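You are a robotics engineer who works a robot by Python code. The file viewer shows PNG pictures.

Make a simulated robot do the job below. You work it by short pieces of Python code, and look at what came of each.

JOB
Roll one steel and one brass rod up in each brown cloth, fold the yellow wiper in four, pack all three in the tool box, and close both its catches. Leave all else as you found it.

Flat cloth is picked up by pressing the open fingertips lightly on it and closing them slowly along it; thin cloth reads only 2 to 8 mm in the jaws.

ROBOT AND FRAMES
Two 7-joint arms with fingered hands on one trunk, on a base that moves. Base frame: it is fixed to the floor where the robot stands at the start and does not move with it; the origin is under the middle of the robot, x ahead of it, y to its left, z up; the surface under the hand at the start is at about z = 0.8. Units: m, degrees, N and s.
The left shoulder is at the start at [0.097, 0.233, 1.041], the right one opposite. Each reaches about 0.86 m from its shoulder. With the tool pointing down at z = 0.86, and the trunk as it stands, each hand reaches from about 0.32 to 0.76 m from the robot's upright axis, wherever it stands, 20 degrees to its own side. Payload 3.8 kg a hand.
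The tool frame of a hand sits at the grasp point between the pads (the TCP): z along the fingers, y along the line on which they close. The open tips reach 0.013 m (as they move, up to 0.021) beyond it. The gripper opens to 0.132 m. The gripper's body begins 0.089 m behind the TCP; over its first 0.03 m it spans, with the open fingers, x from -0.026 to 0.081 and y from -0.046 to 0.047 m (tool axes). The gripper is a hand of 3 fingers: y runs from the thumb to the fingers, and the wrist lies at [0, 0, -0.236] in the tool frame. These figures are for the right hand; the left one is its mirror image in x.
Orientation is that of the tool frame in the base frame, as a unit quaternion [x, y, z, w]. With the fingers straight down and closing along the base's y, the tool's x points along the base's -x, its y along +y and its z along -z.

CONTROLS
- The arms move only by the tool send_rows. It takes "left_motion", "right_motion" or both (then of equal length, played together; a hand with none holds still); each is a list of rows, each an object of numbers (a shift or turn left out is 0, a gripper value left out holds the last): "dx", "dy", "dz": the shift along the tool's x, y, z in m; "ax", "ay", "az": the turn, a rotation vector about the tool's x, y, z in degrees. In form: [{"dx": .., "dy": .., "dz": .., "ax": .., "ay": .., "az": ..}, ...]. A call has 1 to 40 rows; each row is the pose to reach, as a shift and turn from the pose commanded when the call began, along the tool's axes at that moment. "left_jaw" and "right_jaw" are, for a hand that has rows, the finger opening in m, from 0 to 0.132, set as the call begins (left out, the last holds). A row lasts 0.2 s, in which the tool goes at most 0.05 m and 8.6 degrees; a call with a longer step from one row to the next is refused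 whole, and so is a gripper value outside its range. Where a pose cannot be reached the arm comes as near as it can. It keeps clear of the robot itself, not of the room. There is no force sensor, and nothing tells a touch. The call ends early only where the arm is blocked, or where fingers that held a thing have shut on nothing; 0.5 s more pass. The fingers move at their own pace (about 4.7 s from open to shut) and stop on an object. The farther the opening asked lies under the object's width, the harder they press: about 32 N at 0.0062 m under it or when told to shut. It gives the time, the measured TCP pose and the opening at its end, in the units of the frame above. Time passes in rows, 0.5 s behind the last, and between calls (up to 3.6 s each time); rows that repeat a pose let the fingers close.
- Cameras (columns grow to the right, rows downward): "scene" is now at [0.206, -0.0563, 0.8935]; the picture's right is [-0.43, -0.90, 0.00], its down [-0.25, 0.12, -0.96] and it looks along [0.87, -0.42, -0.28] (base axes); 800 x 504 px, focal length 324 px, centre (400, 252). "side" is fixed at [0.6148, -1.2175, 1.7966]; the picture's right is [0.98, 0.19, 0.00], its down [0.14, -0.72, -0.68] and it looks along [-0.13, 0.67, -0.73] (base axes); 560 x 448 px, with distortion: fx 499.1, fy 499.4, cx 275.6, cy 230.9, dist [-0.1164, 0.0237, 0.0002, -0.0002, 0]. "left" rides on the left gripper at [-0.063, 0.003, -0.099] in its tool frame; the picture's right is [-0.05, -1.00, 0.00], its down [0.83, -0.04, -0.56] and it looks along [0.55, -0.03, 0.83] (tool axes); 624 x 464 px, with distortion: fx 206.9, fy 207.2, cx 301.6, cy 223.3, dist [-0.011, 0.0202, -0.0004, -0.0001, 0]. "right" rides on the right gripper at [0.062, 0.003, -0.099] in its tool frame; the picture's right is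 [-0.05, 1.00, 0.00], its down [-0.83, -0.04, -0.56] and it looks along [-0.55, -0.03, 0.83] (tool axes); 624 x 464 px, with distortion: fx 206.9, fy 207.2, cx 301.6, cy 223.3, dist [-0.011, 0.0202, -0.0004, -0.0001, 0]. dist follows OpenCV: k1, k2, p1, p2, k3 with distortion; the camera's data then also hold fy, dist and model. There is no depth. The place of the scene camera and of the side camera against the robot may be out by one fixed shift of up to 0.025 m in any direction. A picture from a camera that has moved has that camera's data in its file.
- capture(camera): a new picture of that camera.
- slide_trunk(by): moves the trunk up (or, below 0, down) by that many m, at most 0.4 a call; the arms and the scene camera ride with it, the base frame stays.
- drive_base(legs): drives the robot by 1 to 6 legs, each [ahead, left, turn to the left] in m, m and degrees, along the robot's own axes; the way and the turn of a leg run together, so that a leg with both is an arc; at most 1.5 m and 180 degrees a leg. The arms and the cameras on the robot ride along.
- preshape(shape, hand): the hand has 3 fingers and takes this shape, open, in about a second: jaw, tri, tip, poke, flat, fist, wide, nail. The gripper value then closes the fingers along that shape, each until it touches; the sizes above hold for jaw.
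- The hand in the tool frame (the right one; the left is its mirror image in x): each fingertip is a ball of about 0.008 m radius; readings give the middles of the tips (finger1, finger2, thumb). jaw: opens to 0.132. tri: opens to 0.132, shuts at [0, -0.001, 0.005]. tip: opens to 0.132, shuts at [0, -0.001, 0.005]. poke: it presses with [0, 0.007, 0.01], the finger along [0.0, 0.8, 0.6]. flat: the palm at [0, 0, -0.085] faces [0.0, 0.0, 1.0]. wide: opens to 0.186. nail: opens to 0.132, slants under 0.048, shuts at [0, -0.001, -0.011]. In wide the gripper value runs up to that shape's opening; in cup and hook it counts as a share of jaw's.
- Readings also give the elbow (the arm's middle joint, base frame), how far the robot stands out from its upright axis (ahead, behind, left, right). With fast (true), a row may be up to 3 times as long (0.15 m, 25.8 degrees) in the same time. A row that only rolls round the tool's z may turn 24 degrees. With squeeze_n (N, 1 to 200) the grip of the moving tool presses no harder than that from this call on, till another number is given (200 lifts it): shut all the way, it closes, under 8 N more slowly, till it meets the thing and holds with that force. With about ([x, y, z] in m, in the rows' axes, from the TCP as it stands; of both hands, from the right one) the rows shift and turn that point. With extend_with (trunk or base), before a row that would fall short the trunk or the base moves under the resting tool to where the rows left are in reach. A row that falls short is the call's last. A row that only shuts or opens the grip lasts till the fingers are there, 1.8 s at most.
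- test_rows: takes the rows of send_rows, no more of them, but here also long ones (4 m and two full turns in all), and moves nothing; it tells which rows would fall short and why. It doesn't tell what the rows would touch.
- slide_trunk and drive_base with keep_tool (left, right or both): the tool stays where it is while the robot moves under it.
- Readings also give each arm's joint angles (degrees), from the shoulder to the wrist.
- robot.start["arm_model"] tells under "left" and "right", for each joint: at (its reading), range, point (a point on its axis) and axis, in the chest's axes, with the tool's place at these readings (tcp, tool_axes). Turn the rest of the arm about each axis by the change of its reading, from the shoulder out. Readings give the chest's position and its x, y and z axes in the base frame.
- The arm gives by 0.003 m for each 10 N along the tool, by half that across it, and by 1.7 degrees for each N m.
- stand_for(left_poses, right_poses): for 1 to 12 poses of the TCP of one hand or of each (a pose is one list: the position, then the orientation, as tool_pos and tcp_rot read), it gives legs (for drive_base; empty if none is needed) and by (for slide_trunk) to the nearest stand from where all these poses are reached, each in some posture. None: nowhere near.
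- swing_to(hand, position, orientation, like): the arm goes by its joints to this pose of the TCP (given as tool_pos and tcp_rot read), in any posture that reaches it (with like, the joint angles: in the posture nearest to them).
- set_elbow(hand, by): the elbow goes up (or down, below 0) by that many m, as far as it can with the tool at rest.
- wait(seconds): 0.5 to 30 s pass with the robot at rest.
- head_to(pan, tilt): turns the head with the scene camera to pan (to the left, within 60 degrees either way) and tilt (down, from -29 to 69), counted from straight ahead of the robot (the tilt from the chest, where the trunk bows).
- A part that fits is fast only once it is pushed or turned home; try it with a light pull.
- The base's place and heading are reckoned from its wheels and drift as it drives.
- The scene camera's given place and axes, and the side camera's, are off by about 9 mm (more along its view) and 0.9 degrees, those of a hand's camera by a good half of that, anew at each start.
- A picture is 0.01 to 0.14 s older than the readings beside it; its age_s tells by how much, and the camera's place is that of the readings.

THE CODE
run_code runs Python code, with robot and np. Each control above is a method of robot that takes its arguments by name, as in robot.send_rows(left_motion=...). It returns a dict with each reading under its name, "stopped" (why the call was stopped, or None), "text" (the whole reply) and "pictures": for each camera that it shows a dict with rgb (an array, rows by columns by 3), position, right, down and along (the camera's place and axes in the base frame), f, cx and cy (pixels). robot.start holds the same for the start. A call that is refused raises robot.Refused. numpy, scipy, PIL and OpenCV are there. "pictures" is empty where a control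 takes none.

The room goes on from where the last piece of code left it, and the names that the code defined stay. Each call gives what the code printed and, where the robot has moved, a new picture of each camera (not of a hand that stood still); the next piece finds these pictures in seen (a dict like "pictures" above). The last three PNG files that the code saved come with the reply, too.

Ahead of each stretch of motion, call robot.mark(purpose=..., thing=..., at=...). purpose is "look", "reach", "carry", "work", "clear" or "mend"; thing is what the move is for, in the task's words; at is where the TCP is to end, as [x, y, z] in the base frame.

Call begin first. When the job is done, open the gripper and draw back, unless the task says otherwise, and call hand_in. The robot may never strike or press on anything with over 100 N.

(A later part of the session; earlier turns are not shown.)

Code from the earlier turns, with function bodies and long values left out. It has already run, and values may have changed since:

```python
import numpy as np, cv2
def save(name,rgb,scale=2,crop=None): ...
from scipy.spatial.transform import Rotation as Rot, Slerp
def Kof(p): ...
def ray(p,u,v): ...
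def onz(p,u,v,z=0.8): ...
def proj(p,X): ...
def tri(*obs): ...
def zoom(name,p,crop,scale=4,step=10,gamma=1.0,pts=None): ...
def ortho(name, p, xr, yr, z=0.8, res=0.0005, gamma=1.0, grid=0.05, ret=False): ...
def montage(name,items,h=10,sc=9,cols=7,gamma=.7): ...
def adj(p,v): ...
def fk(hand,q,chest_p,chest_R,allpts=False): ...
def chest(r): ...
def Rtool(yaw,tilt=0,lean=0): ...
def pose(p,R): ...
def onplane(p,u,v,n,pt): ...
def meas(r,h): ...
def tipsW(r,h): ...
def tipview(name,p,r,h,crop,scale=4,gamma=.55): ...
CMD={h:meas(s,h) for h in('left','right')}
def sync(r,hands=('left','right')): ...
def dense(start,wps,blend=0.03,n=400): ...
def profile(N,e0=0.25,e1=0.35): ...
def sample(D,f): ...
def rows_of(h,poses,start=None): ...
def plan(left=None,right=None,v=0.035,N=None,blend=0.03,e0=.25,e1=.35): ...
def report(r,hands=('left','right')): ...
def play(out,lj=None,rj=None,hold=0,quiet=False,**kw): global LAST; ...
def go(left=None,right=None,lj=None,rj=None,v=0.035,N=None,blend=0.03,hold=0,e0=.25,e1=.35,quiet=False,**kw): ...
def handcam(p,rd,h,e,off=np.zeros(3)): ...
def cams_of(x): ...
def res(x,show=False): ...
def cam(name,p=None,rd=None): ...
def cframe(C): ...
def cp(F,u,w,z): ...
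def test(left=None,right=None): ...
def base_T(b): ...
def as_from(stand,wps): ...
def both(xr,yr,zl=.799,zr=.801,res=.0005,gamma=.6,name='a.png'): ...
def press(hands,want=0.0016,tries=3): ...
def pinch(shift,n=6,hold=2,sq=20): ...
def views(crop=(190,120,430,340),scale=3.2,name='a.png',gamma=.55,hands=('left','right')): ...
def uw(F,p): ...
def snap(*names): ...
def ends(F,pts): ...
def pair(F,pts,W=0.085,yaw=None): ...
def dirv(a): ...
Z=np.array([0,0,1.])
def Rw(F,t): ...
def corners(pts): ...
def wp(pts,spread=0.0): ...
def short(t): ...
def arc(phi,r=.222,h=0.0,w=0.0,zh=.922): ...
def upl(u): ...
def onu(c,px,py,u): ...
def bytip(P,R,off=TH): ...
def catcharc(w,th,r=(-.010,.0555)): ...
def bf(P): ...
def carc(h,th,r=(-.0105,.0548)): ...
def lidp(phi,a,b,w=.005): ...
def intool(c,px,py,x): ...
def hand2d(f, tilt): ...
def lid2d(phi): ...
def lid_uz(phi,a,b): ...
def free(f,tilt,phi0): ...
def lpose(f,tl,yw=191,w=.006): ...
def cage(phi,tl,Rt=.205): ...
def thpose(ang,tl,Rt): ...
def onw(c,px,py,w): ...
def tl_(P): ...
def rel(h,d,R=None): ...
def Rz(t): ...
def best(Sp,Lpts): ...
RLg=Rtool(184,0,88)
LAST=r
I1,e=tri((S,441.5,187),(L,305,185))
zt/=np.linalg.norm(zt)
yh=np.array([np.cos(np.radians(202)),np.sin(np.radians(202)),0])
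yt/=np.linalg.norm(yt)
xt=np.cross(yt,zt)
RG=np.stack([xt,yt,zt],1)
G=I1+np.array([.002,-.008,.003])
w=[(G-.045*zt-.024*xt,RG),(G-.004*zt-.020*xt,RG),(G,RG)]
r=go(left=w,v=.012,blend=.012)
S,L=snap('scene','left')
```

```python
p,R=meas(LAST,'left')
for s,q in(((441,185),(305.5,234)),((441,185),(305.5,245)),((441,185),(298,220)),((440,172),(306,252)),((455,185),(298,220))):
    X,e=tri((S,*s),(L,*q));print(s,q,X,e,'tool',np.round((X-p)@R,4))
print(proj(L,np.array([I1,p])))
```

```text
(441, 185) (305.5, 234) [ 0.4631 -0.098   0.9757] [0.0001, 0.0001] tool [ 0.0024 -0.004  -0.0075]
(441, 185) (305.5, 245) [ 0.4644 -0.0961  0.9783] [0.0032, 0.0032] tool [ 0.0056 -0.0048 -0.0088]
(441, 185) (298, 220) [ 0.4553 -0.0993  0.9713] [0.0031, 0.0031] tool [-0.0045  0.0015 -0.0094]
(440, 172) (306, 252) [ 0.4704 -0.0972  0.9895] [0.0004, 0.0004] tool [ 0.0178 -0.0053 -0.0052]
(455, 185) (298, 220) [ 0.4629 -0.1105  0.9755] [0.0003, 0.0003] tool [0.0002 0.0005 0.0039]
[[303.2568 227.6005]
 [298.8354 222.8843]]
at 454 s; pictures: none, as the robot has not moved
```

```python
r=pinch({'left':.0055*xt+.001*zt},n=3,hold=6,sq=20)
print(r['left_fingertips'])
S,L=snap('scene','left')
tipview('a.png',S,LAST,'left',(360,110,520,250),6,gamma=.7)
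zoom('b.png',L,(220,140,400,300),5,gamma=.55)
```

```text
left at [ 0.4642 -0.1065  0.9797] err mm [ 0.   0.3 -0.3] rot err [-0.1  0.2  0.2] w 0.0 q [83.2, 66.4, -52.8, 124.9, 42.9, -4.4, -31.8]
t 456.6 stopped None chest [0.016, -0.0968, 1.028]
[[-0.0131, -0.0048, 0.0035], [0.0119, 0.0058, 0.0069], [-0.0006, -0.0029, 0.0027]]
at 458 s; pictures: scene, left, side, a.png, b.png
```

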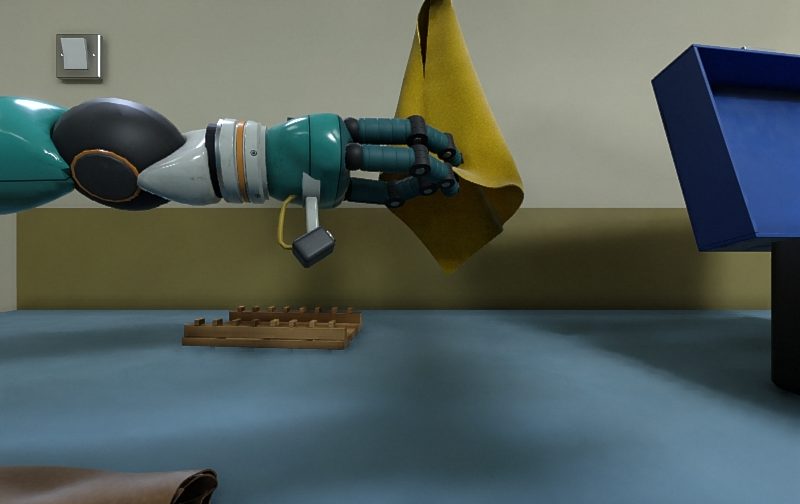

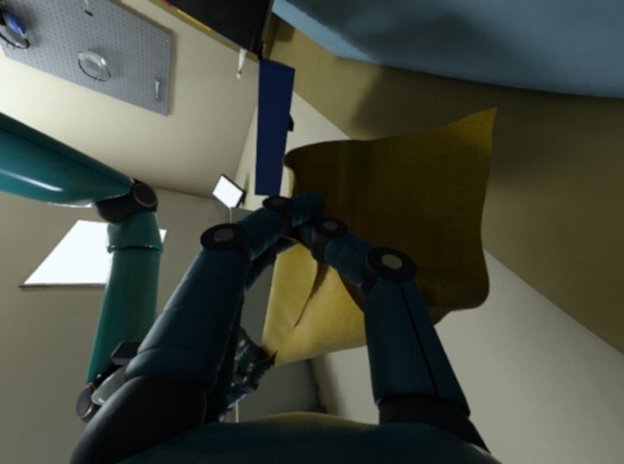

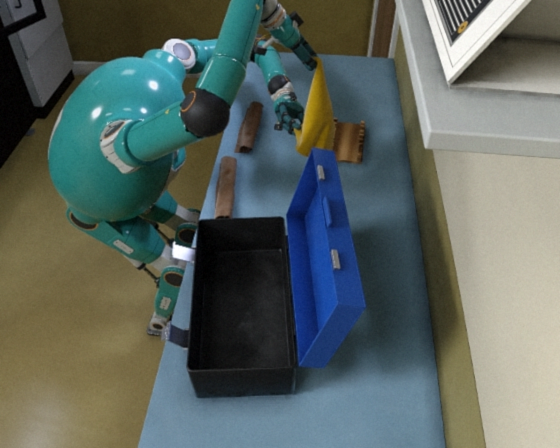

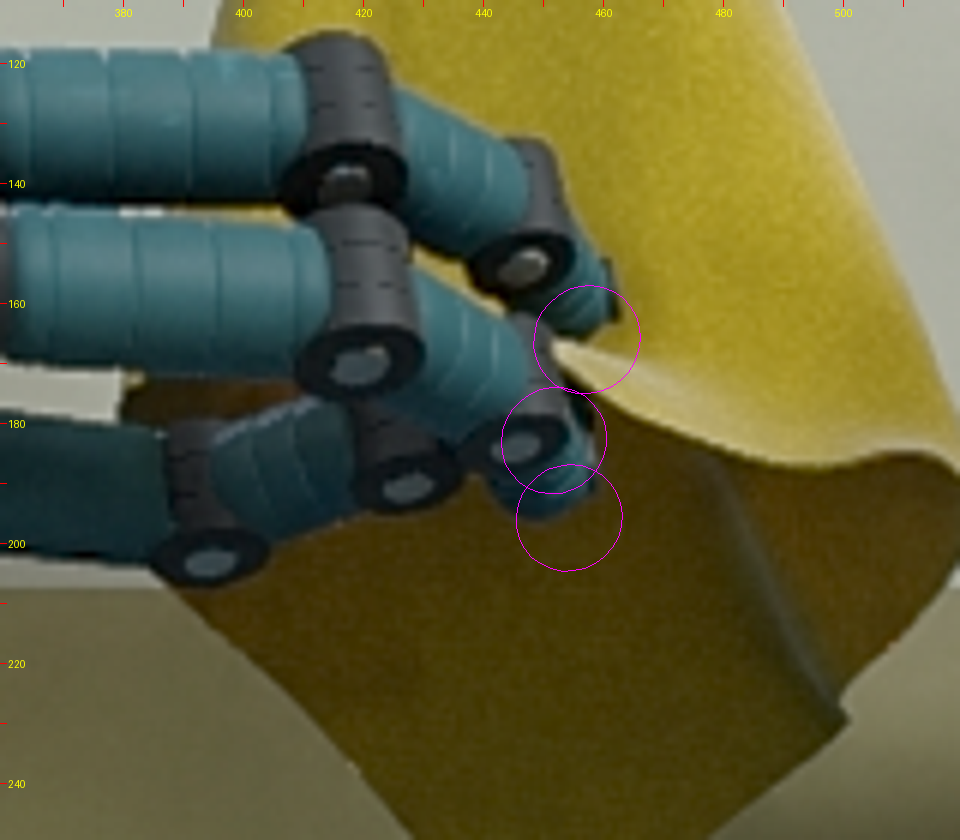

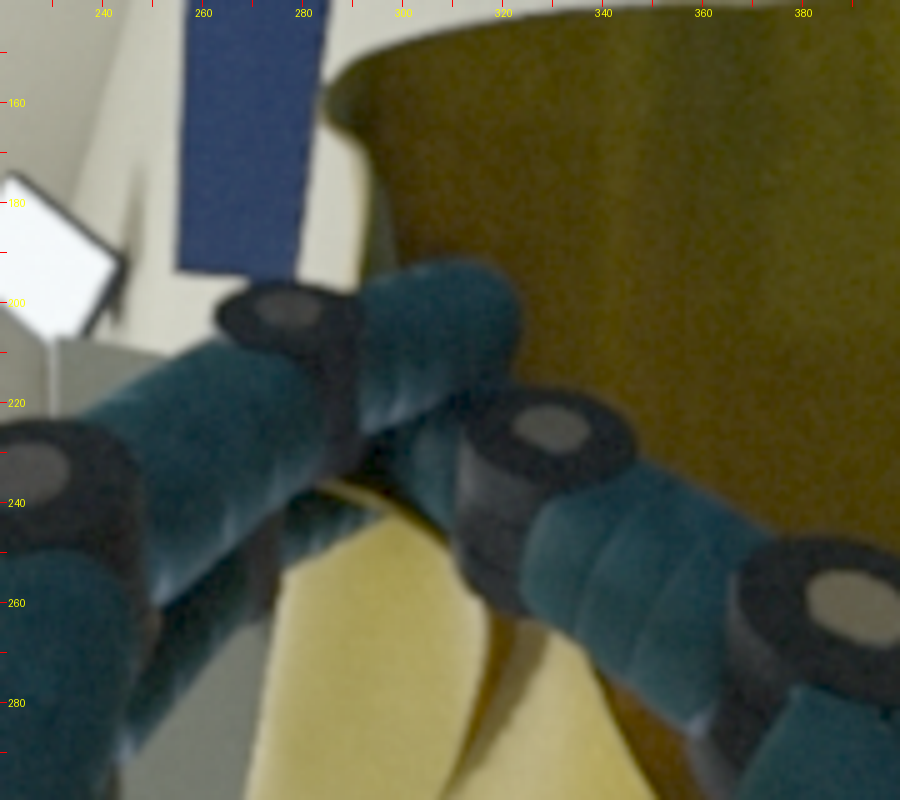

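```python
from scipy.spatial.transform import Slerp
def slerp(A,B,s): return Slerp([0,1],Rot.from_matrix([A,B]))([s]).as_matrix()[0]
pR0,RR0=CMD['right'];pL0,RL0=CMD['left']
def spread(pR1,RRm,RR1,RL1,n=8,d1=.196):
    WL=[];WR=[]
    d0=pL0-pR0;l0=np.linalg.norm(d0);d0=d0/l0
    for i in range(1,n+1):
        s=i/n
        pr=pR0+(np.array(pR1)-pR0)*s
        a=s*np.pi/2
        dv=d0*np.cos(a)+np.array([-.075,.997,0])*np.sin(a)+np.array([-.15,0,0])*np.sin(2*a);dv/=np.linalg.norm(dv)
        l=l0+(d1-l0)*s-.012*np.sin(np.pi*s)
        WR.append((pr,slerp(RR0,RRm,2*s) if s<=.5 else slerp(RRm,RR1,2*s-1)));WL.append((pr+l*dv,slerp(RL0,RL1,s)))
    return WL,WR
for yaw,ti,le in((250,15,15),(235,20,5),(220,20,0),(200,20,-10)):
    RR1=Rtool(yaw,ti,le);RRm=Rtool((yaw+115)/2,10,-25)
    WL,WR=spread((.53,-.20,1.09),RRm,RR1,Rtool(184,22,20))
    print(yaw,np.round(RR1[:,2],2),short(test(left=WL,right=WR)))
print(LAST['right_joint angles'],robot.start['arm_model']['right'])
```

```text
250 [ 0.33  0.15 -0.93] right hand would fall short: row 8 (row 8: joint 7 at its end (1 is at the shoulder); short by 0.01 m and 10.0 degrees; another posture of the arm reaches the last pose; with extend_with the robot looks for a place from which the rows are in reach)
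235 [ 0.27  0.23 -0.94] every row is in reach
220 [ 0.26  0.22 -0.94] every row is in reach
200 [ 0.26  0.28 -0.93] every row is in reach
[153.4, 60.3, -68.1, 97.2, 97.0, -92.0, -35.2] {'at': [136.47, 73.96, -73.92, 118.91, 117.69, -96.65, -12.68], 'range': [[-66.0, 170.0], [-23.0, 147.0], [-147.0, 147.0], [2.0, 144.0], [-164.0, 164.0], [-115.0, 115.0], [-172.0, 172.0]], 'point': [[0.02, -0.1739, 0.0], [0.0341, -0.2325, 0.0336], [0.0706, -0.2985, 0.0942], [0.1662, -0.4307, 0.2529], [0.193, -0.3455, 0.2973], [0.2186, -0.1492, 0.3393], [0.2465, -0.1492, 0.2919]], 'axis': [[0.0, -0.9553, 0.2955], [0.725, -0.2035, -0.658], [0.3774, -0.6818, 0.6267], [-0.8562, 0.001, 0.5167], [0.1264, 0.97, 0.2076], [0.8414, -0.2157, 0.4954], [0.5072, -0.001, -0.8618]], 'slides': [False, False, False, False, False, False, False], 'tcp': [0.3385, -0.1494, 0.1356], 'tool_axes': [[-0.8618, -0.0039, -0.5072], [-0.0028, 1.0, -0.0028], [0.5072, -0.001, -0.8618]]}
at 458 s; pictures: scene, side
```

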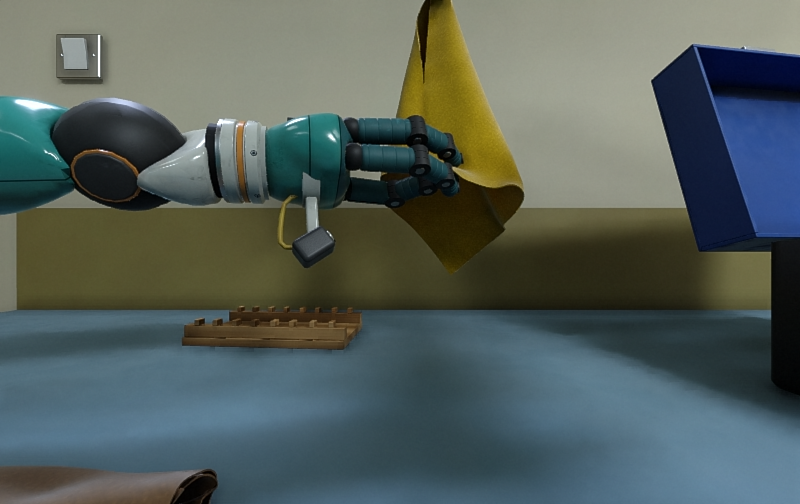

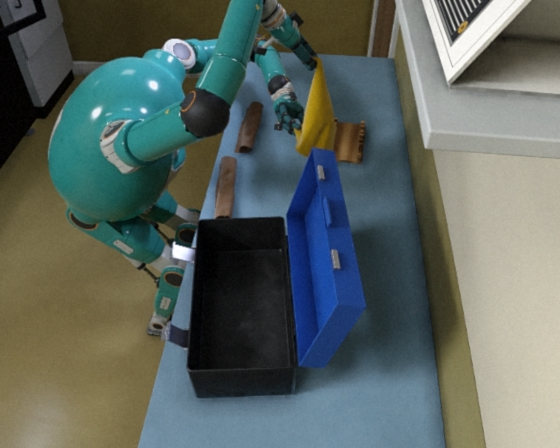

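```python
RR1=Rtool(230,20,6);RRm=Rtool(172,10,-25)
WL,WR=spread((.53,-.20,1.10),RRm,RR1,Rtool(184,22,20))
for i in range(8):
    s=(i+1)/8;dz=.08*(s-s**2.2)
    WL[i]=(WL[i][0]+dz*Z,WL[i][1]);WR[i]=(WR[i][0]+dz*Z,WR[i][1])
print(short(test(left=WL,right=WR)))
def dense(W,h,k):
    out=[];P=[CMD[h]]+list(W)
    for (a,A),(b,B) in zip(P[:-1],P[1:]):
        for j in range(1,k+1): out.append((a+(b-a)*j/k,slerp(A,B,j/k)))
    return out
robot.mark(purpose='mend',thing='yellow wiper',at=list(map(float,WL[-1][0])))
r=play({'left':dense(WL,'left',3),'right':dense(WR,'right',3)},hold=2)
print(r['left_fingertips'],r['right_fingertips'])
```

```text
every row is in reach
left at [ 0.5149 -0.0048  1.0997] err mm [-0.4 -0.2 -0.3] rot err [ 0.1  0.1 -0.1] w 0.0 q [166.9, 63.7, -107.4, 92.9, -54.7, 65.5, 52.9]
right at [ 0.5297 -0.2     1.0999] err mm [-0.3  0.  -0.1] rot err [-0.2  0.   0.1] w 0.0 q [136.1, 67.0, -60.2, 90.9, 101.9, -101.1, -165.0]
t 463.6 stopped None chest [0.0156, -0.0971, 1.0303]
[[-0.0131, -0.0048, 0.0035], [0.0119, 0.0058, 0.0069], [-0.0006, -0.0029, 0.0027]] [[0.012, -0.001, 0.0049], [-0.0126, 0.0019, 0.0061], [-0.0003, 0.0006, 0.0022]]
at 464 s; pictures: scene, right, left, side
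```

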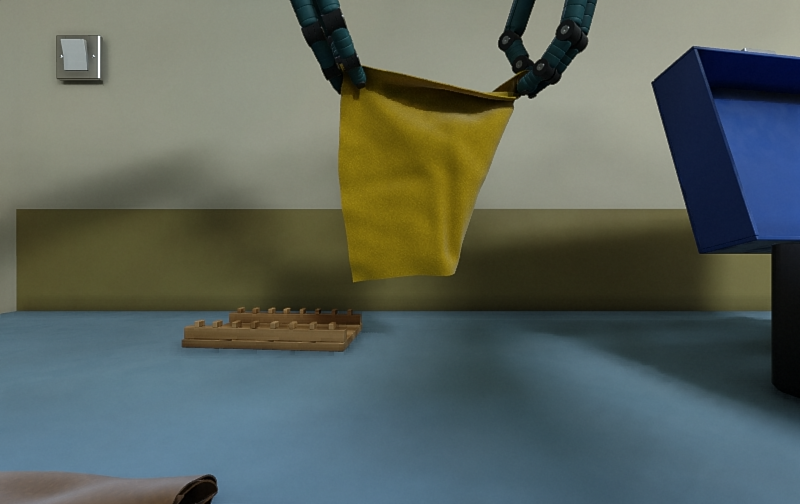

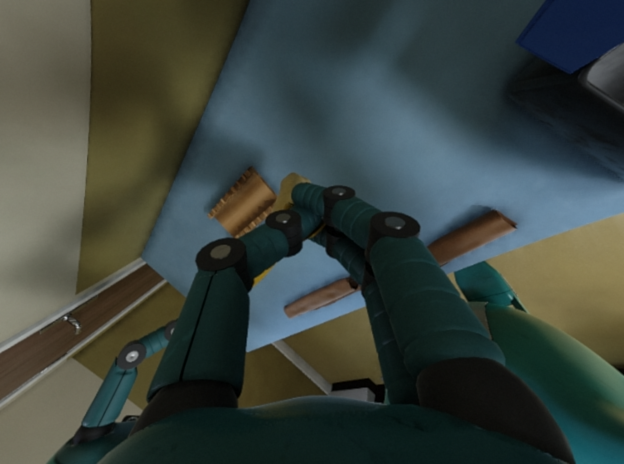

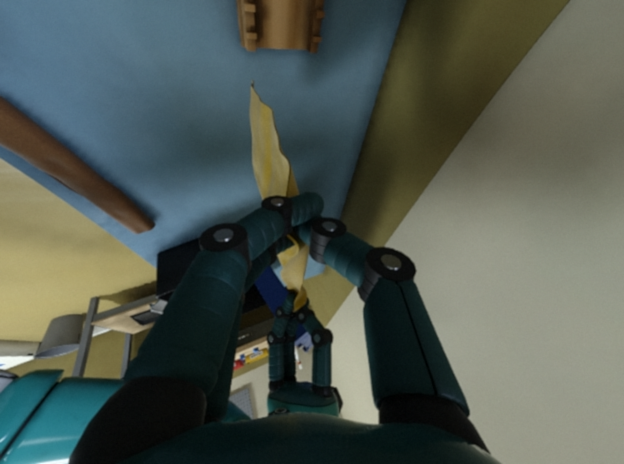

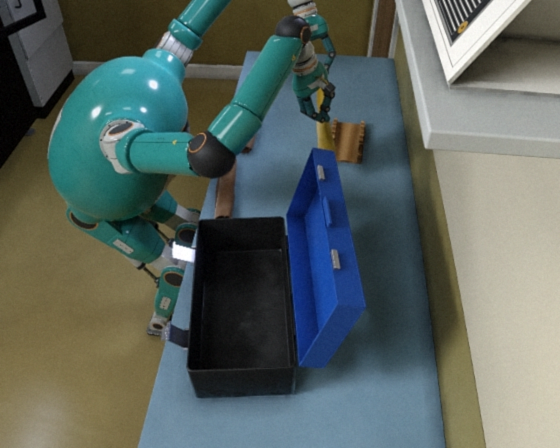

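```python
S,L,Rr,SD=snap('scene','left','right','side')
zoom('a.png',S,(310,30,580,300),4,gamma=.7)
zoom('b.png',L,(220,60,360,340),4,gamma=.7)
zoom('c.png',Rr,(220,150,380,310),6,gamma=.6)
for s,q in(((353,282),(252,83)),):print(tri((S,s[0]+5,s[1]+7),(L,*q)))
```

```text
(array([ 0.5385, -0.0078,  0.8742]), [0.0026, 0.0026])
at 465 s; pictures: a.png, b.png, c.png
```

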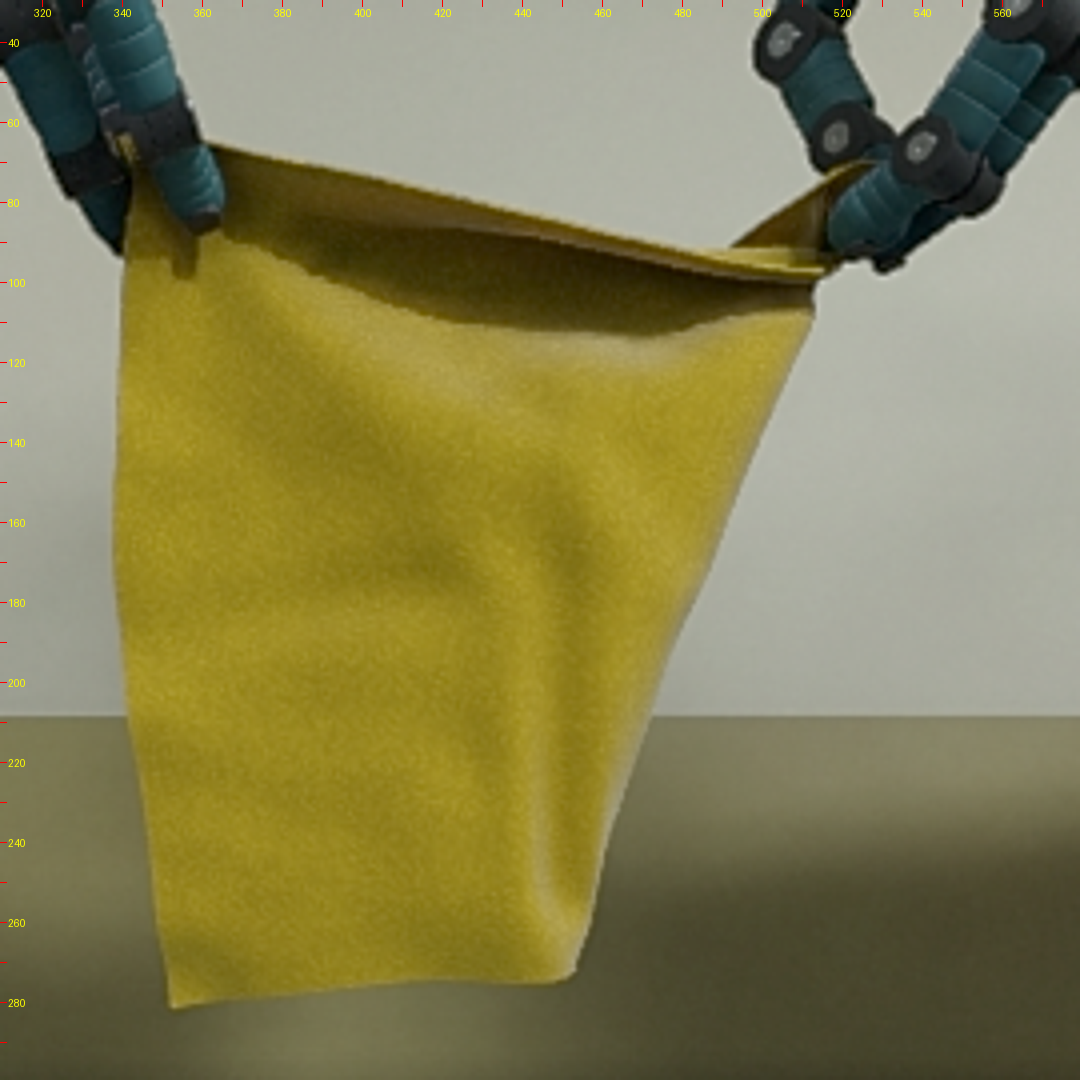

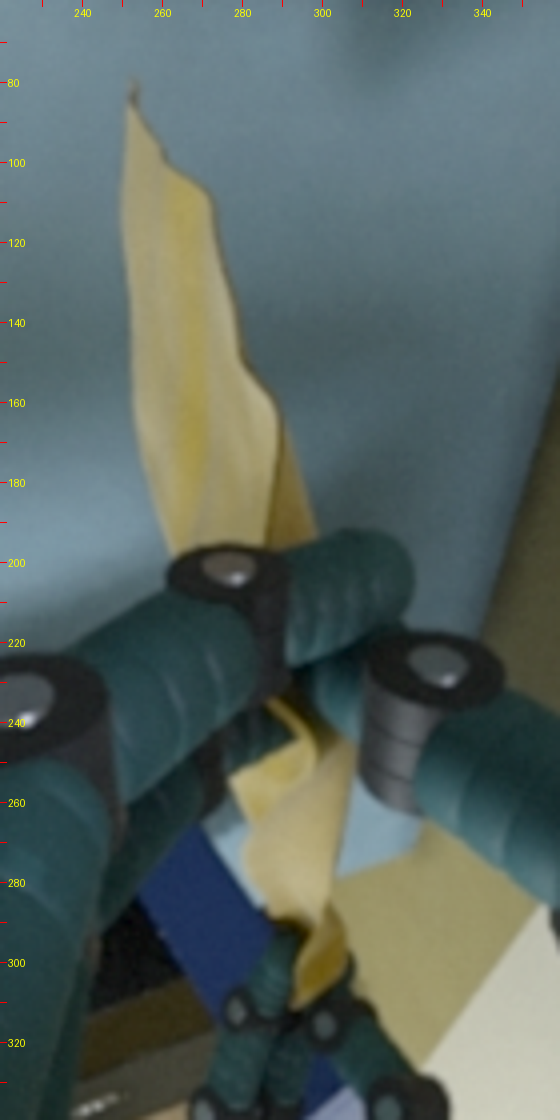

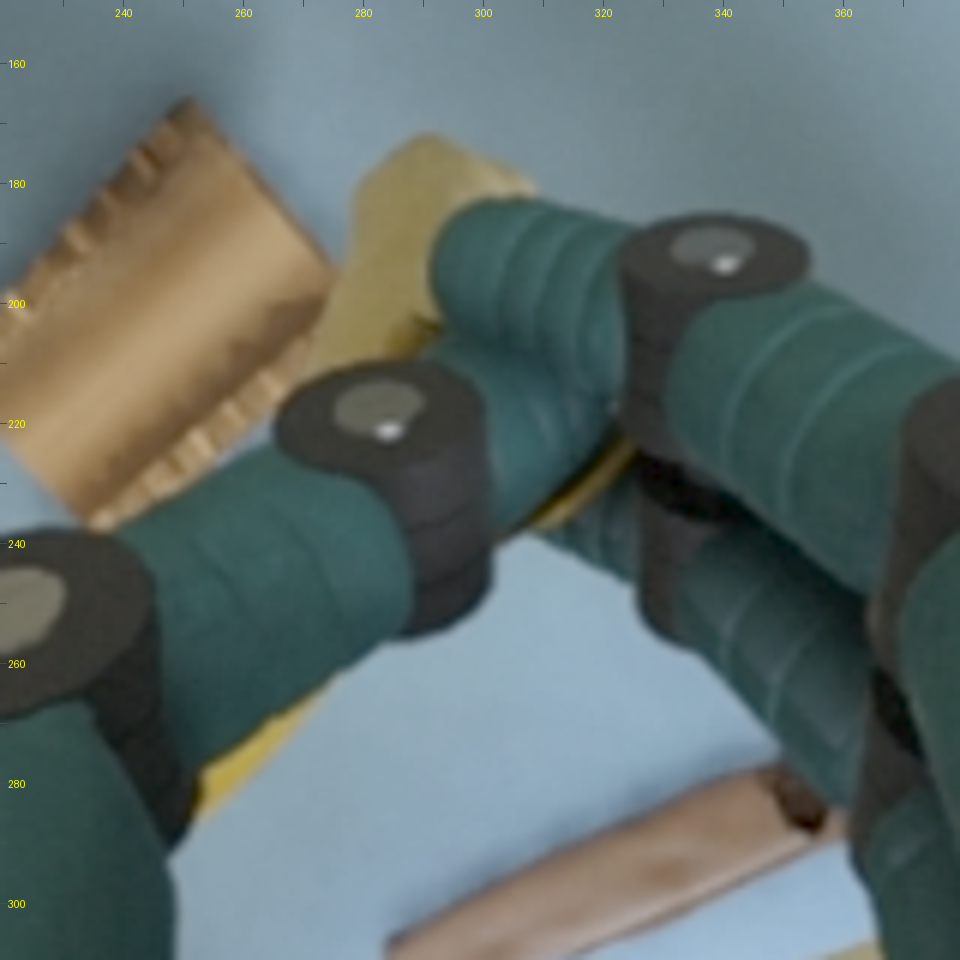

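```python
pR_,RR_=CMD['right'];pL_,RL_=CMD['left']
n=20;tot=290
ss=[.5-.5*np.cos(np.pi*(i+1)/n) for i in range(n)]
WR=[(pR_,RR_@Rot.from_euler('z',tot*s,degrees=True).as_matrix()) for s in ss]
WL=[(pL_+np.array([0,.012,0])*s,RL_) for s in ss]
print(short(test(left=WL,right=WR)))
print(rows_of('right',WR)[-8:])
```

```text
right hand would fall short: row 12, 13, 14, 15, 16, 17, 18, 19, 20 (row 12: joint 6, 7 at its end (1 is at the shoulder); short by 0.001 m and 161.0 degrees; another posture of the arm reaches the last pose; with extend_with the robot looks for a place from which the rows are in reach)
[{'dx': 0.0, 'dy': 0.0, 'dz': 0.0, 'ax': 1.0965591581981279e-15, 'ay': 4.447069079052653e-16, 'az': -149.17137753776572}, {'dx': 0.0, 'dy': 0.0, 'dz': 0.0, 'ax': 9.397118852601447e-16, 'ay': -5.717912934423437e-17, 'az': -129.7711384175914}, {'dx': 0.0, 'dy': 0.0, 'dz': 0.0, 'ax': 3.3785376285576123e-15, 'ay': 2.4155348322752595e-16, 'az': -112.4695167279506}, {'dx': 0.0, 'dy': 0.0, 'dz': 0.0, 'ax': 2.5508909464608968e-15, 'ay': 2.004150405414799e-15, 'az': -97.69253581563261}, {'dx': 0.0, 'dy': 0.0, 'dz': 0.0, 'ax': -2.118989324309214e-15, 'ay': 7.398744709667946e-16, 'az': -85.80405399268668}, {'dx': 0.0, 'dy': 0.0, 'dz': 0.0, 'ax': -8.011233004765912e-16, 'ay': 4.982847624680378e-16, 'az': -77.09680513720278}, {'dx': 0.0, 'dy': 0.0, 'dz': 0.0, 'ax': -7.636586899364019e-16, 'ay': 6.482042749594668e-17, 'az': -71.78519061370501}, {'dx': 0.0, 'dy': 0.0, 'dz': 0.0, 'ax': -3.9318400859124966e-16, 'ay': 7.875496993676278e-16, 'az': -69.99999999999999}]
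at 465 s; pictures: scene, side
```

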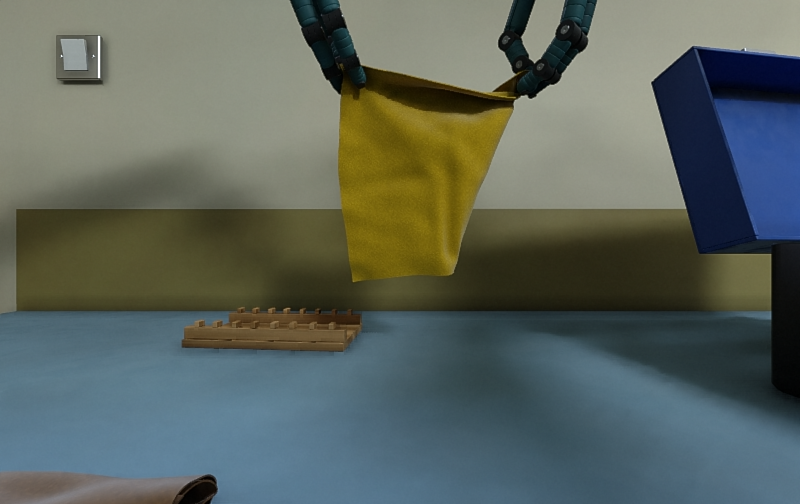

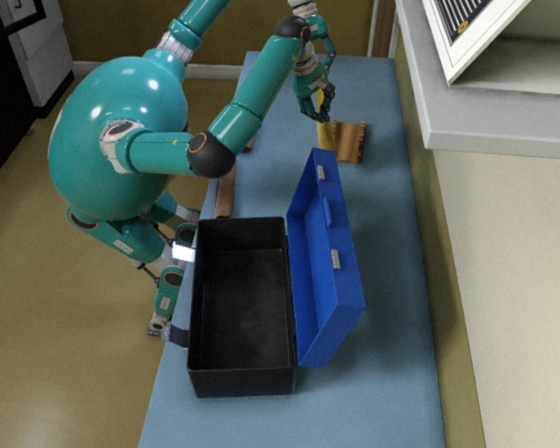

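```python
rowsR=[{'az':float(tot*s)} for s in ss]+[{'az':float(tot)}]*2
rowsL=rows_of('left',WL+[WL[-1]]*2)
t=robot.test_rows(left_motion=rowsL,right_motion=rowsR)['text'];print(short(t))
if 'every row' in t:
    robot.mark(purpose='mend',thing='yellow wiper',at=list(map(float,pR_)))
    r=robot.send_rows(left_motion=rowsL,right_motion=rowsR);LAST=r;CMD['left']=WL[-1];CMD['right']=WR[-1];report(r,['left','right'])
```

```text
every row is in reach
left at [0.5155 0.0073 1.0994] err mm [ 0.2 -0.1 -0.6] rot err [ 0.1  0.1 -0.1] w 0.0 q [152.7, 66.6, -86.7, 93.4, -65.3, 75.2, 57.4]
right at [ 0.5299 -0.1992  1.1007] err mm [-0.1  0.8  0.7] rot err [ 0.3  0.  -0.1] w 0.0 q [149.3, 70.4, -80.8, 91.3, 110.5, -90.8, 122.4]
t 469.0 stopped None chest [0.0155, -0.0969, 1.0305]
at 469 s; pictures: scene, right, left, side
```

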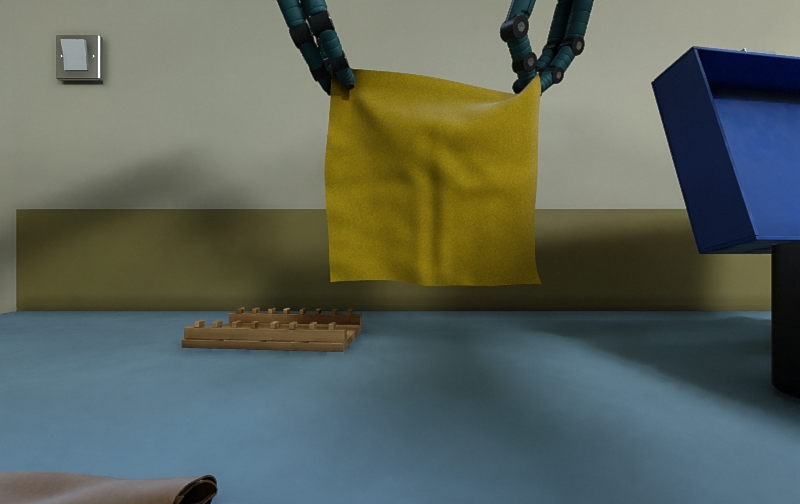

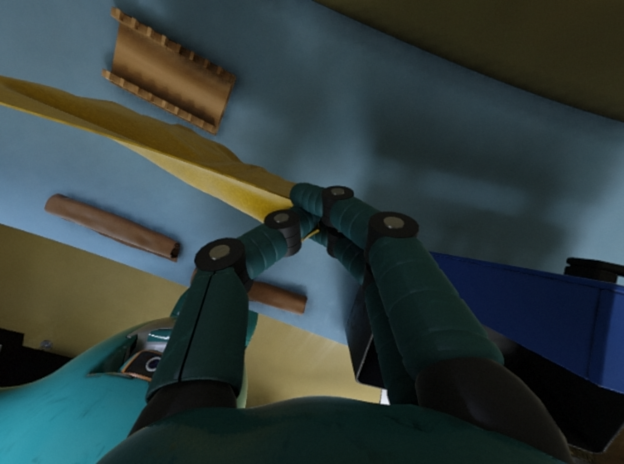

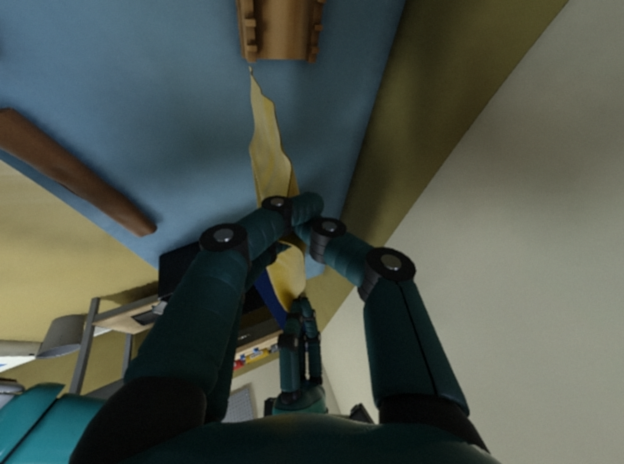

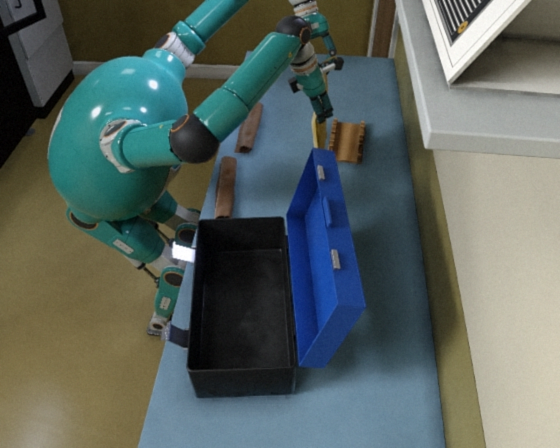

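```python
FW=((.44,-.125),4.0)
def RRw(tilt,lean=14,yaw=280):
    # right hand, camera to the front; tips lean forward by tilt and to the left by lean
    ud=np.array([np.cos(np.radians(4)),np.sin(np.radians(4)),0]);wd=np.cross(Z,ud)
    return Rot.from_rotvec(-np.radians(tilt)*wd).as_matrix()@Rot.from_rotvec(np.radians(lean)*ud).as_matrix()@Rtool(yaw)
def wp2(u,z,tilt,hw=.1045,w=0):
    return (cp(FW,u,w+hw,z),Rtool(184,tilt,20)),(cp(FW,u,w-hw,z),RRw(tilt))
print(np.round(RRw(22),2),np.round(CMD['right'][1],2))
P1=[wp2(0.0,1.075,14,w=.008),wp2(-.072,1.045,8),wp2(-.055,1.022,8),wp2(.07,.915,10)]
P2=[wp2(.03,.885,20),wp2(-.035,.835,38)]
A=P1+P2
print(short(test(left=[a[0] for a in A],right=[a[1] for a in A])))
```

```text
[[ 0.9   0.25  0.35]
 [ 0.16 -0.95  0.27]
 [ 0.4  -0.18 -0.9 ]] [[ 0.82  0.49  0.3 ]
 [ 0.45 -0.87  0.19]
 [ 0.35 -0.02 -0.93]]
left hand would fall short: row 6 (row 6: joint 4 at its end (1 is at the shoulder); short by 0.014 m and 3.0 degrees; the last pose is in reach with the trunk moved by -0.05 m; with extend_with the robot looks for a place from which the rows are in reach) | right hand would fall short: row 6 (row 6: joint 4, 7 at its end (1 is at the shoulder); short by 0.035 m and 8.0 degrees; the last pose is in reach with the tru
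at 471 s; pictures: scene, side
```

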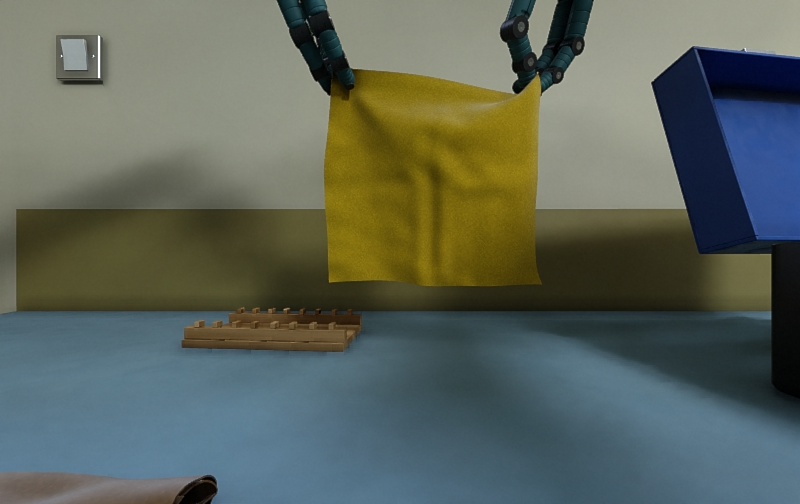

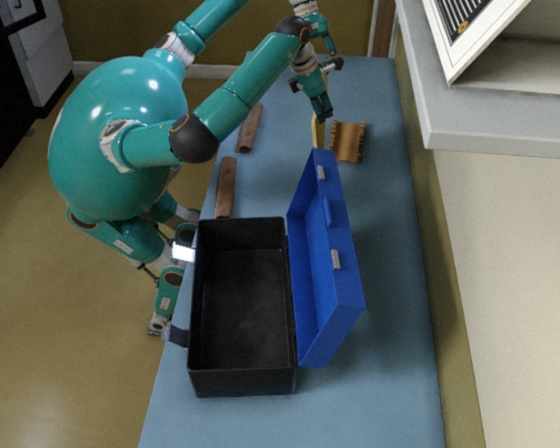

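```python
FW=((.475,-.135),4.0)
def wp2(u,z,tilt,hw=.1045,w=0,yaw=290):
    return (cp(FW,u,w+hw,z),Rtool(184,tilt,16)),(cp(FW,u,w-hw,z),RRw(tilt,12,yaw))
for tl in(35,30,25):
    P1=[wp2(-0.015,1.075,14,w=.012),wp2(-.075,1.045,8),wp2(-.058,1.022,8),wp2(.07,.915,10)]
    P2=[wp2(.03,.885,18),wp2(-.035,.835,tl),wp2(-.05,.825,tl)]
    A=P1+P2
    print(tl,short(test(left=[a[0] for a in A],right=[a[1] for a in A])))
```

```text
35 right hand would fall short: row 6, 7 (row 6: joint 4 at its end (1 is at the shoulder); short by 0.008 m and 2.0 degrees; another posture of the arm reaches the last pose; with extend_with the robot looks for a place from which the rows are in reach)
30 every row is in reach
25 every row is in reach
at 471 s; pictures: scene, side
```

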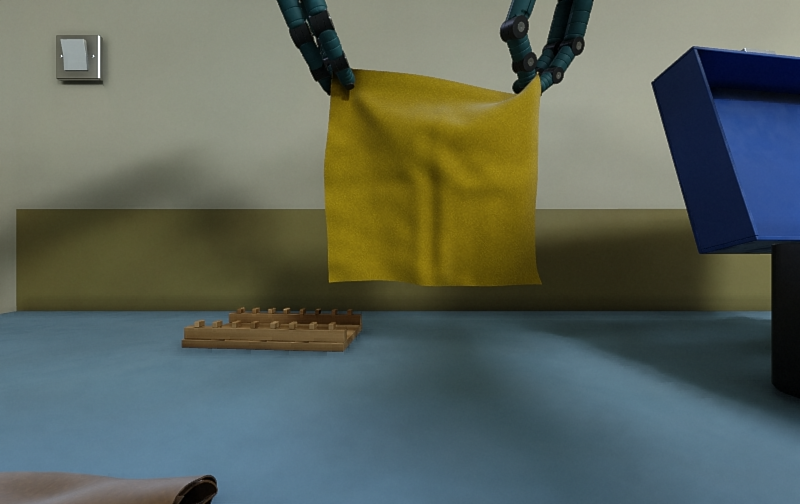

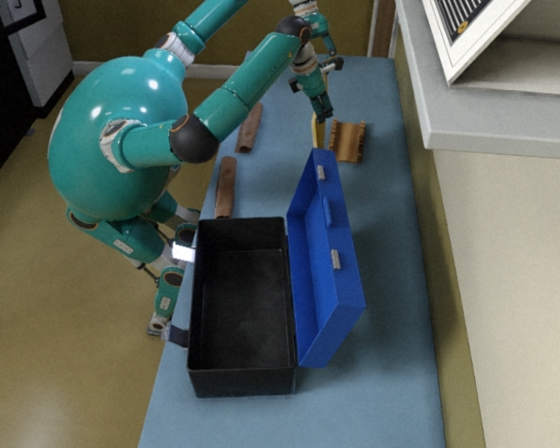

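```python
def wp2(u,z,tilt,hw=.1045,w=0,yaw=290,le=10):
    return (cp(FW,u,w+hw,z),Rtool(184,tilt,16)),(cp(FW,u,w-hw,z),RRw(tilt,le,yaw))
P1=[wp2(-0.015,1.078,14,w=.012),wp2(-.078,1.048,8),wp2(-.062,1.024,8),wp2(.062,.922,10,le=5)]
robot.mark(purpose='work',thing='yellow wiper',at=list(map(float,P1[-1][0][0])))
r=go(left=[a[0] for a in P1],right=[a[1] for a in P1],v=.016,blend=.02)
S,L,Rr=snap('scene','left','right')
zoom('a.png',S,(280,180,620,430),3,gamma=.7)
```

```text
Traceback (most recent call last):
  File "code155", line 5, in <module>
    r=go(left=[a[0] for a in P1],right=[a[1] for a in P1],v=.016,blend=.02)
  File "code8", line 86, in go
    return play(plan(left,right,v,N,blend,e0,e1),lj,rj,hold,quiet,**kw)
                ~~~~^^^^^^^^^^^^^^^^^^^^^^^^^^^^
  File "code8", line 54, in plan
    Ds={h:dense(CMD[h],w,blend) for h,w in(('left',left),('right',right)) if w}
          ~~~~~^^^^^^^^^^^^^^^^
  File "code149", line 8, in dense
    out=[];P=[CMD[h]]+list(W)
              ~~~^^^
TypeError: unhashable type: 'list'
at 471 s; pictures: none, as the robot has not moved
```

```python
import linecache
src=''.join(linecache.getlines('code8'))
i=src.index('def dense');j=src.index('def plan')
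exec(src[i:j])
def duo(W,v=.016,blend=.02,e0=.2,e1=.25,n=400):
    """both hands through paired waypoints on one shared clock"""
    H=('left','right');Ps={h:np.array([CMD[h][0]]+[w[k][0] for w in W]) for k,h in enumerate(H)}
    Rs={h:Rot.from_matrix(np.array([CMD[h][1]]+[w[k][1] for w in W])) for k,h in enumerate(H)}
    seg=[max(max(np.linalg.norm(Ps[h][a+1]-Ps[h][a]),np.degrees((Rs[h][a].inv()*Rs[h][a+1]).magnitude())*.003) for h in H)+1e-6 for a in range(len(W))]
    cum=np.r_[0,np.cumsum(seg)];t=np.linspace(0,cum[-1],n);wd=int(min(blend/(cum[-1]/n),n//3))
    def sm(A):
        if wd<2 or len(W)<2: return A
        B=np.r_[2*A[0]-A[wd:0:-1],A,2*A[-1]-A[-2:-wd-2:-1]];k=np.hanning(2*wd+1);k/=k.sum()
        return np.stack([np.convolve(B[:,c],k,'valid') for c in range(A.shape[1])],1)
    D={}
    for h in H:
        P=np.stack([np.interp(t,cum,Ps[h][:,k]) for k in range(3)],1);q=Slerp(cum,Rs[h])(np.clip(t,0,cum[-1])).as_quat()
        for a in range(1,n):
            if q[a]@q[a-1]<0:q[a]*=-1
        D[h]=(sm(P),Rot.from_quat(sm(q)),cum[-1])
    N=2
    while True:
        f=profile(N,e0,e1);out={h:sample(D[h],f) for h in H}
        if all(np.linalg.norm(b[0]-a[0])<=v and np.degrees(Rot.from_matrix(a[1].T@b[1]).magnitude())<=8.3 for h in H for a,b in zip([CMD[h]]+out[h][:-1],out[h])): return out
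        N+=1
o=duo(P1);print(len(o['left']),[round(float(np.linalg.norm(a[0]-b[0])),3) for a,b in zip(o['left'],o['right'])][::3])
robot.mark(purpose='work',thing='yellow wiper',at=list(map(float,P1[-1][0][0])))
r=play(o)
S,L,Rr=snap('scene','left','right')
zoom('a.png',S,(280,180,620,430),3,gamma=.7)
```

```text
26 [0.208, 0.208, 0.209, 0.209, 0.209, 0.209, 0.209, 0.209, 0.209]
left at [ 0.5293 -0.0269  0.9217] err mm [-0.3 -0.5 -0.3] rot err [ 0. -0.  0.] w 0.0 q [135.9, 56.9, -89.4, 94.1, -71.7, 68.0, 63.0]
right at [ 0.5445 -0.233   0.9233] err mm [0.4 1.9 1.3] rot err [ 0.7  0.3 -0.3] w 0.0 q [134.0, 72.8, -88.8, 99.8, 104.2, -79.3, 129.9]
t 476.8 stopped None chest [0.0154, -0.0969, 1.0307]
at 477 s; pictures: scene, right, left, side, a.png
```

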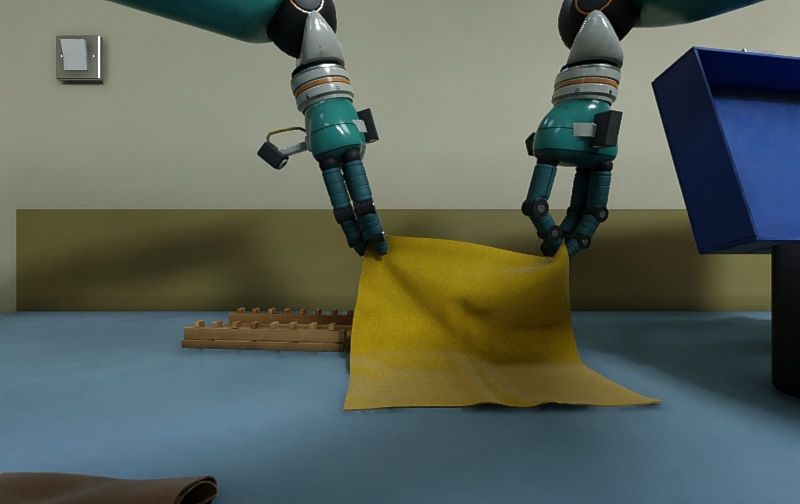

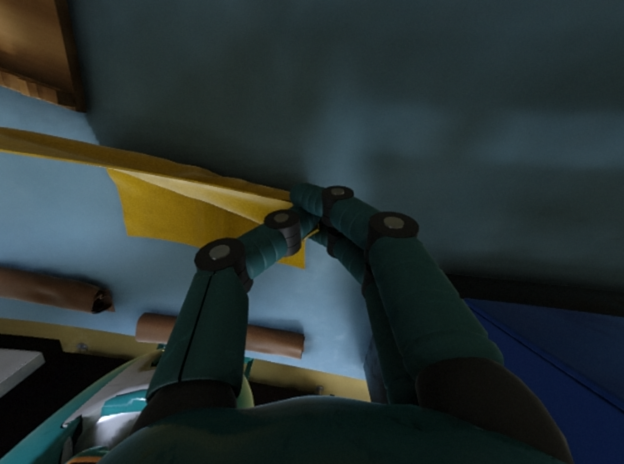

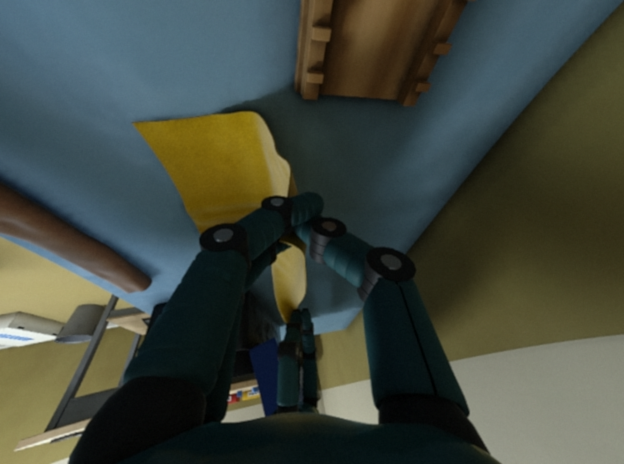

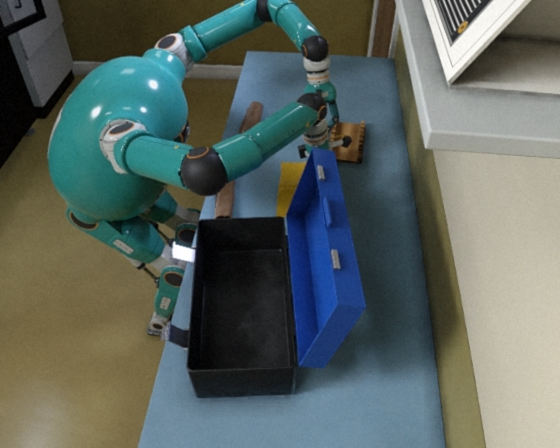

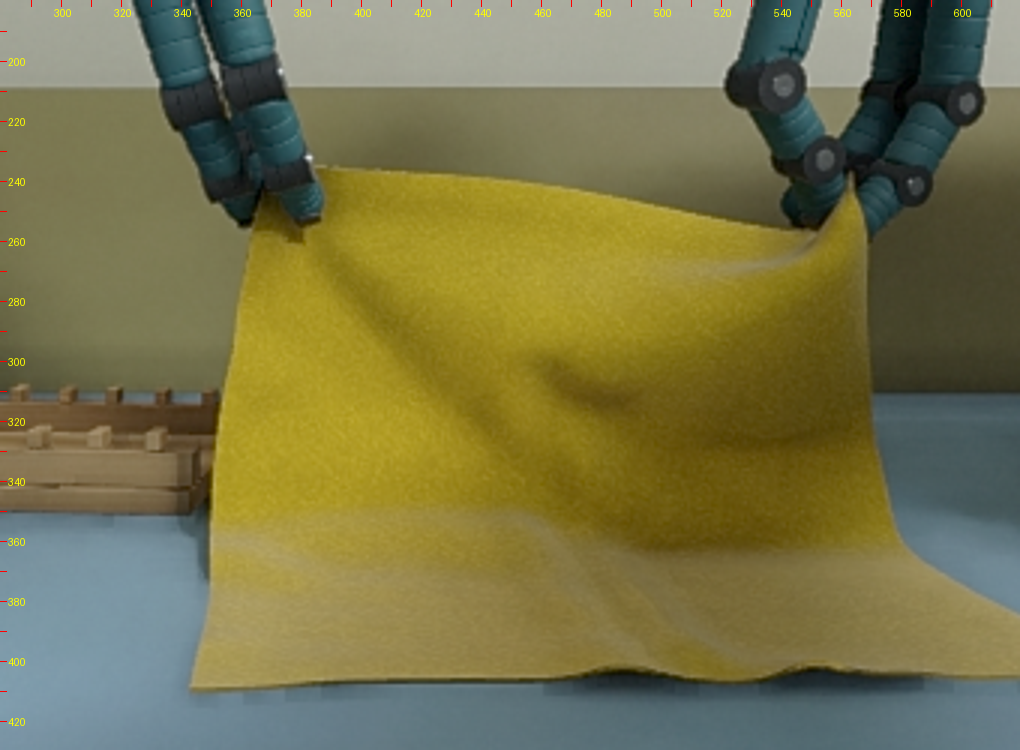

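```python
cl=onz(L,134,124,.800);print('left cam',cl,uw(FW,cl))
cr=onz(Rr,304.5,268,.802);cl2=onz(Rr,127,236,.802);print('right cam',cr,uw(FW,cr),cl2,uw(FW,cl2))
for q in((343.5,409),(661,403)):
    c=onz(S,q[0]+5,q[1]+7,.80);print('scene',c,uw(FW,c))
print(tri((S,348.5,416),(L,134,124)),tri((S,666,410),(Rr,304.5,268)))
print(uw(FW,CMD['left'][0]),uw(FW,CMD['right'][0]))
```

```text
left cam [ 0.4062 -0.0292  0.8   ] [-0.0612  0.1104]
right cam [ 0.4261 -0.2649  0.802 ] [-0.0578 -0.1262] [ 0.396  -0.0265  0.802 ] [-0.0712  0.1137]
scene [ 0.3943 -0.0288  0.8   ] [-0.0731  0.1115]
scene [ 0.4212 -0.2622  0.8   ] [-0.0625 -0.1231]
(array([ 0.4037, -0.0288,  0.7961]), [0.0022, 0.0022]) (array([ 0.4243, -0.2649,  0.7987]), [0.0006, 0.0006])
[0.062  0.1045] [ 0.062  -0.1045]
at 477 s; pictures: none, as the robot has not moved
```

```python
P2=[wp2(.052,.903,13,w=-.002,le=6),wp2(.005,.866,22,w=-.005),wp2(-.040,.830,30,w=-.006)]
print(short(test(left=[a[0] for a in P2],right=[a[1] for a in P2])))
robot.mark(purpose='work',thing='yellow wiper',at=list(map(float,P2[-1][0][0])))
r=play(duo(P2,v=.013))
S,L,Rr=snap('scene','left','right')
zoom('a.png',S,(300,280,700,450),3,gamma=.7)
both((.36,.58),(-.30,.02),zl=.801,zr=.803,res=.0005,name='b.png')
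```

```text
every row is in reach
left at [ 0.4288 -0.04    0.8299] err mm [ 0.6 -0.5 -0.1] rot err [-0.3  0.   0.1] w 0.0 q [134.1, 59.4, -100.5, 134.8, -122.3, 60.2, 112.6]
right at [ 0.4432 -0.2465  0.8306] err mm [0.4 1.5 0.6] rot err [ 0.3  0.1 -0.4] w 0.0 q [122.3, 89.8, -93.5, 143.7, 61.3, -61.3, 163.9]
t 480.4 stopped None chest [0.0153, -0.097, 1.0297]
at 480 s; pictures: scene, right, left, side, a.png, b.png
```

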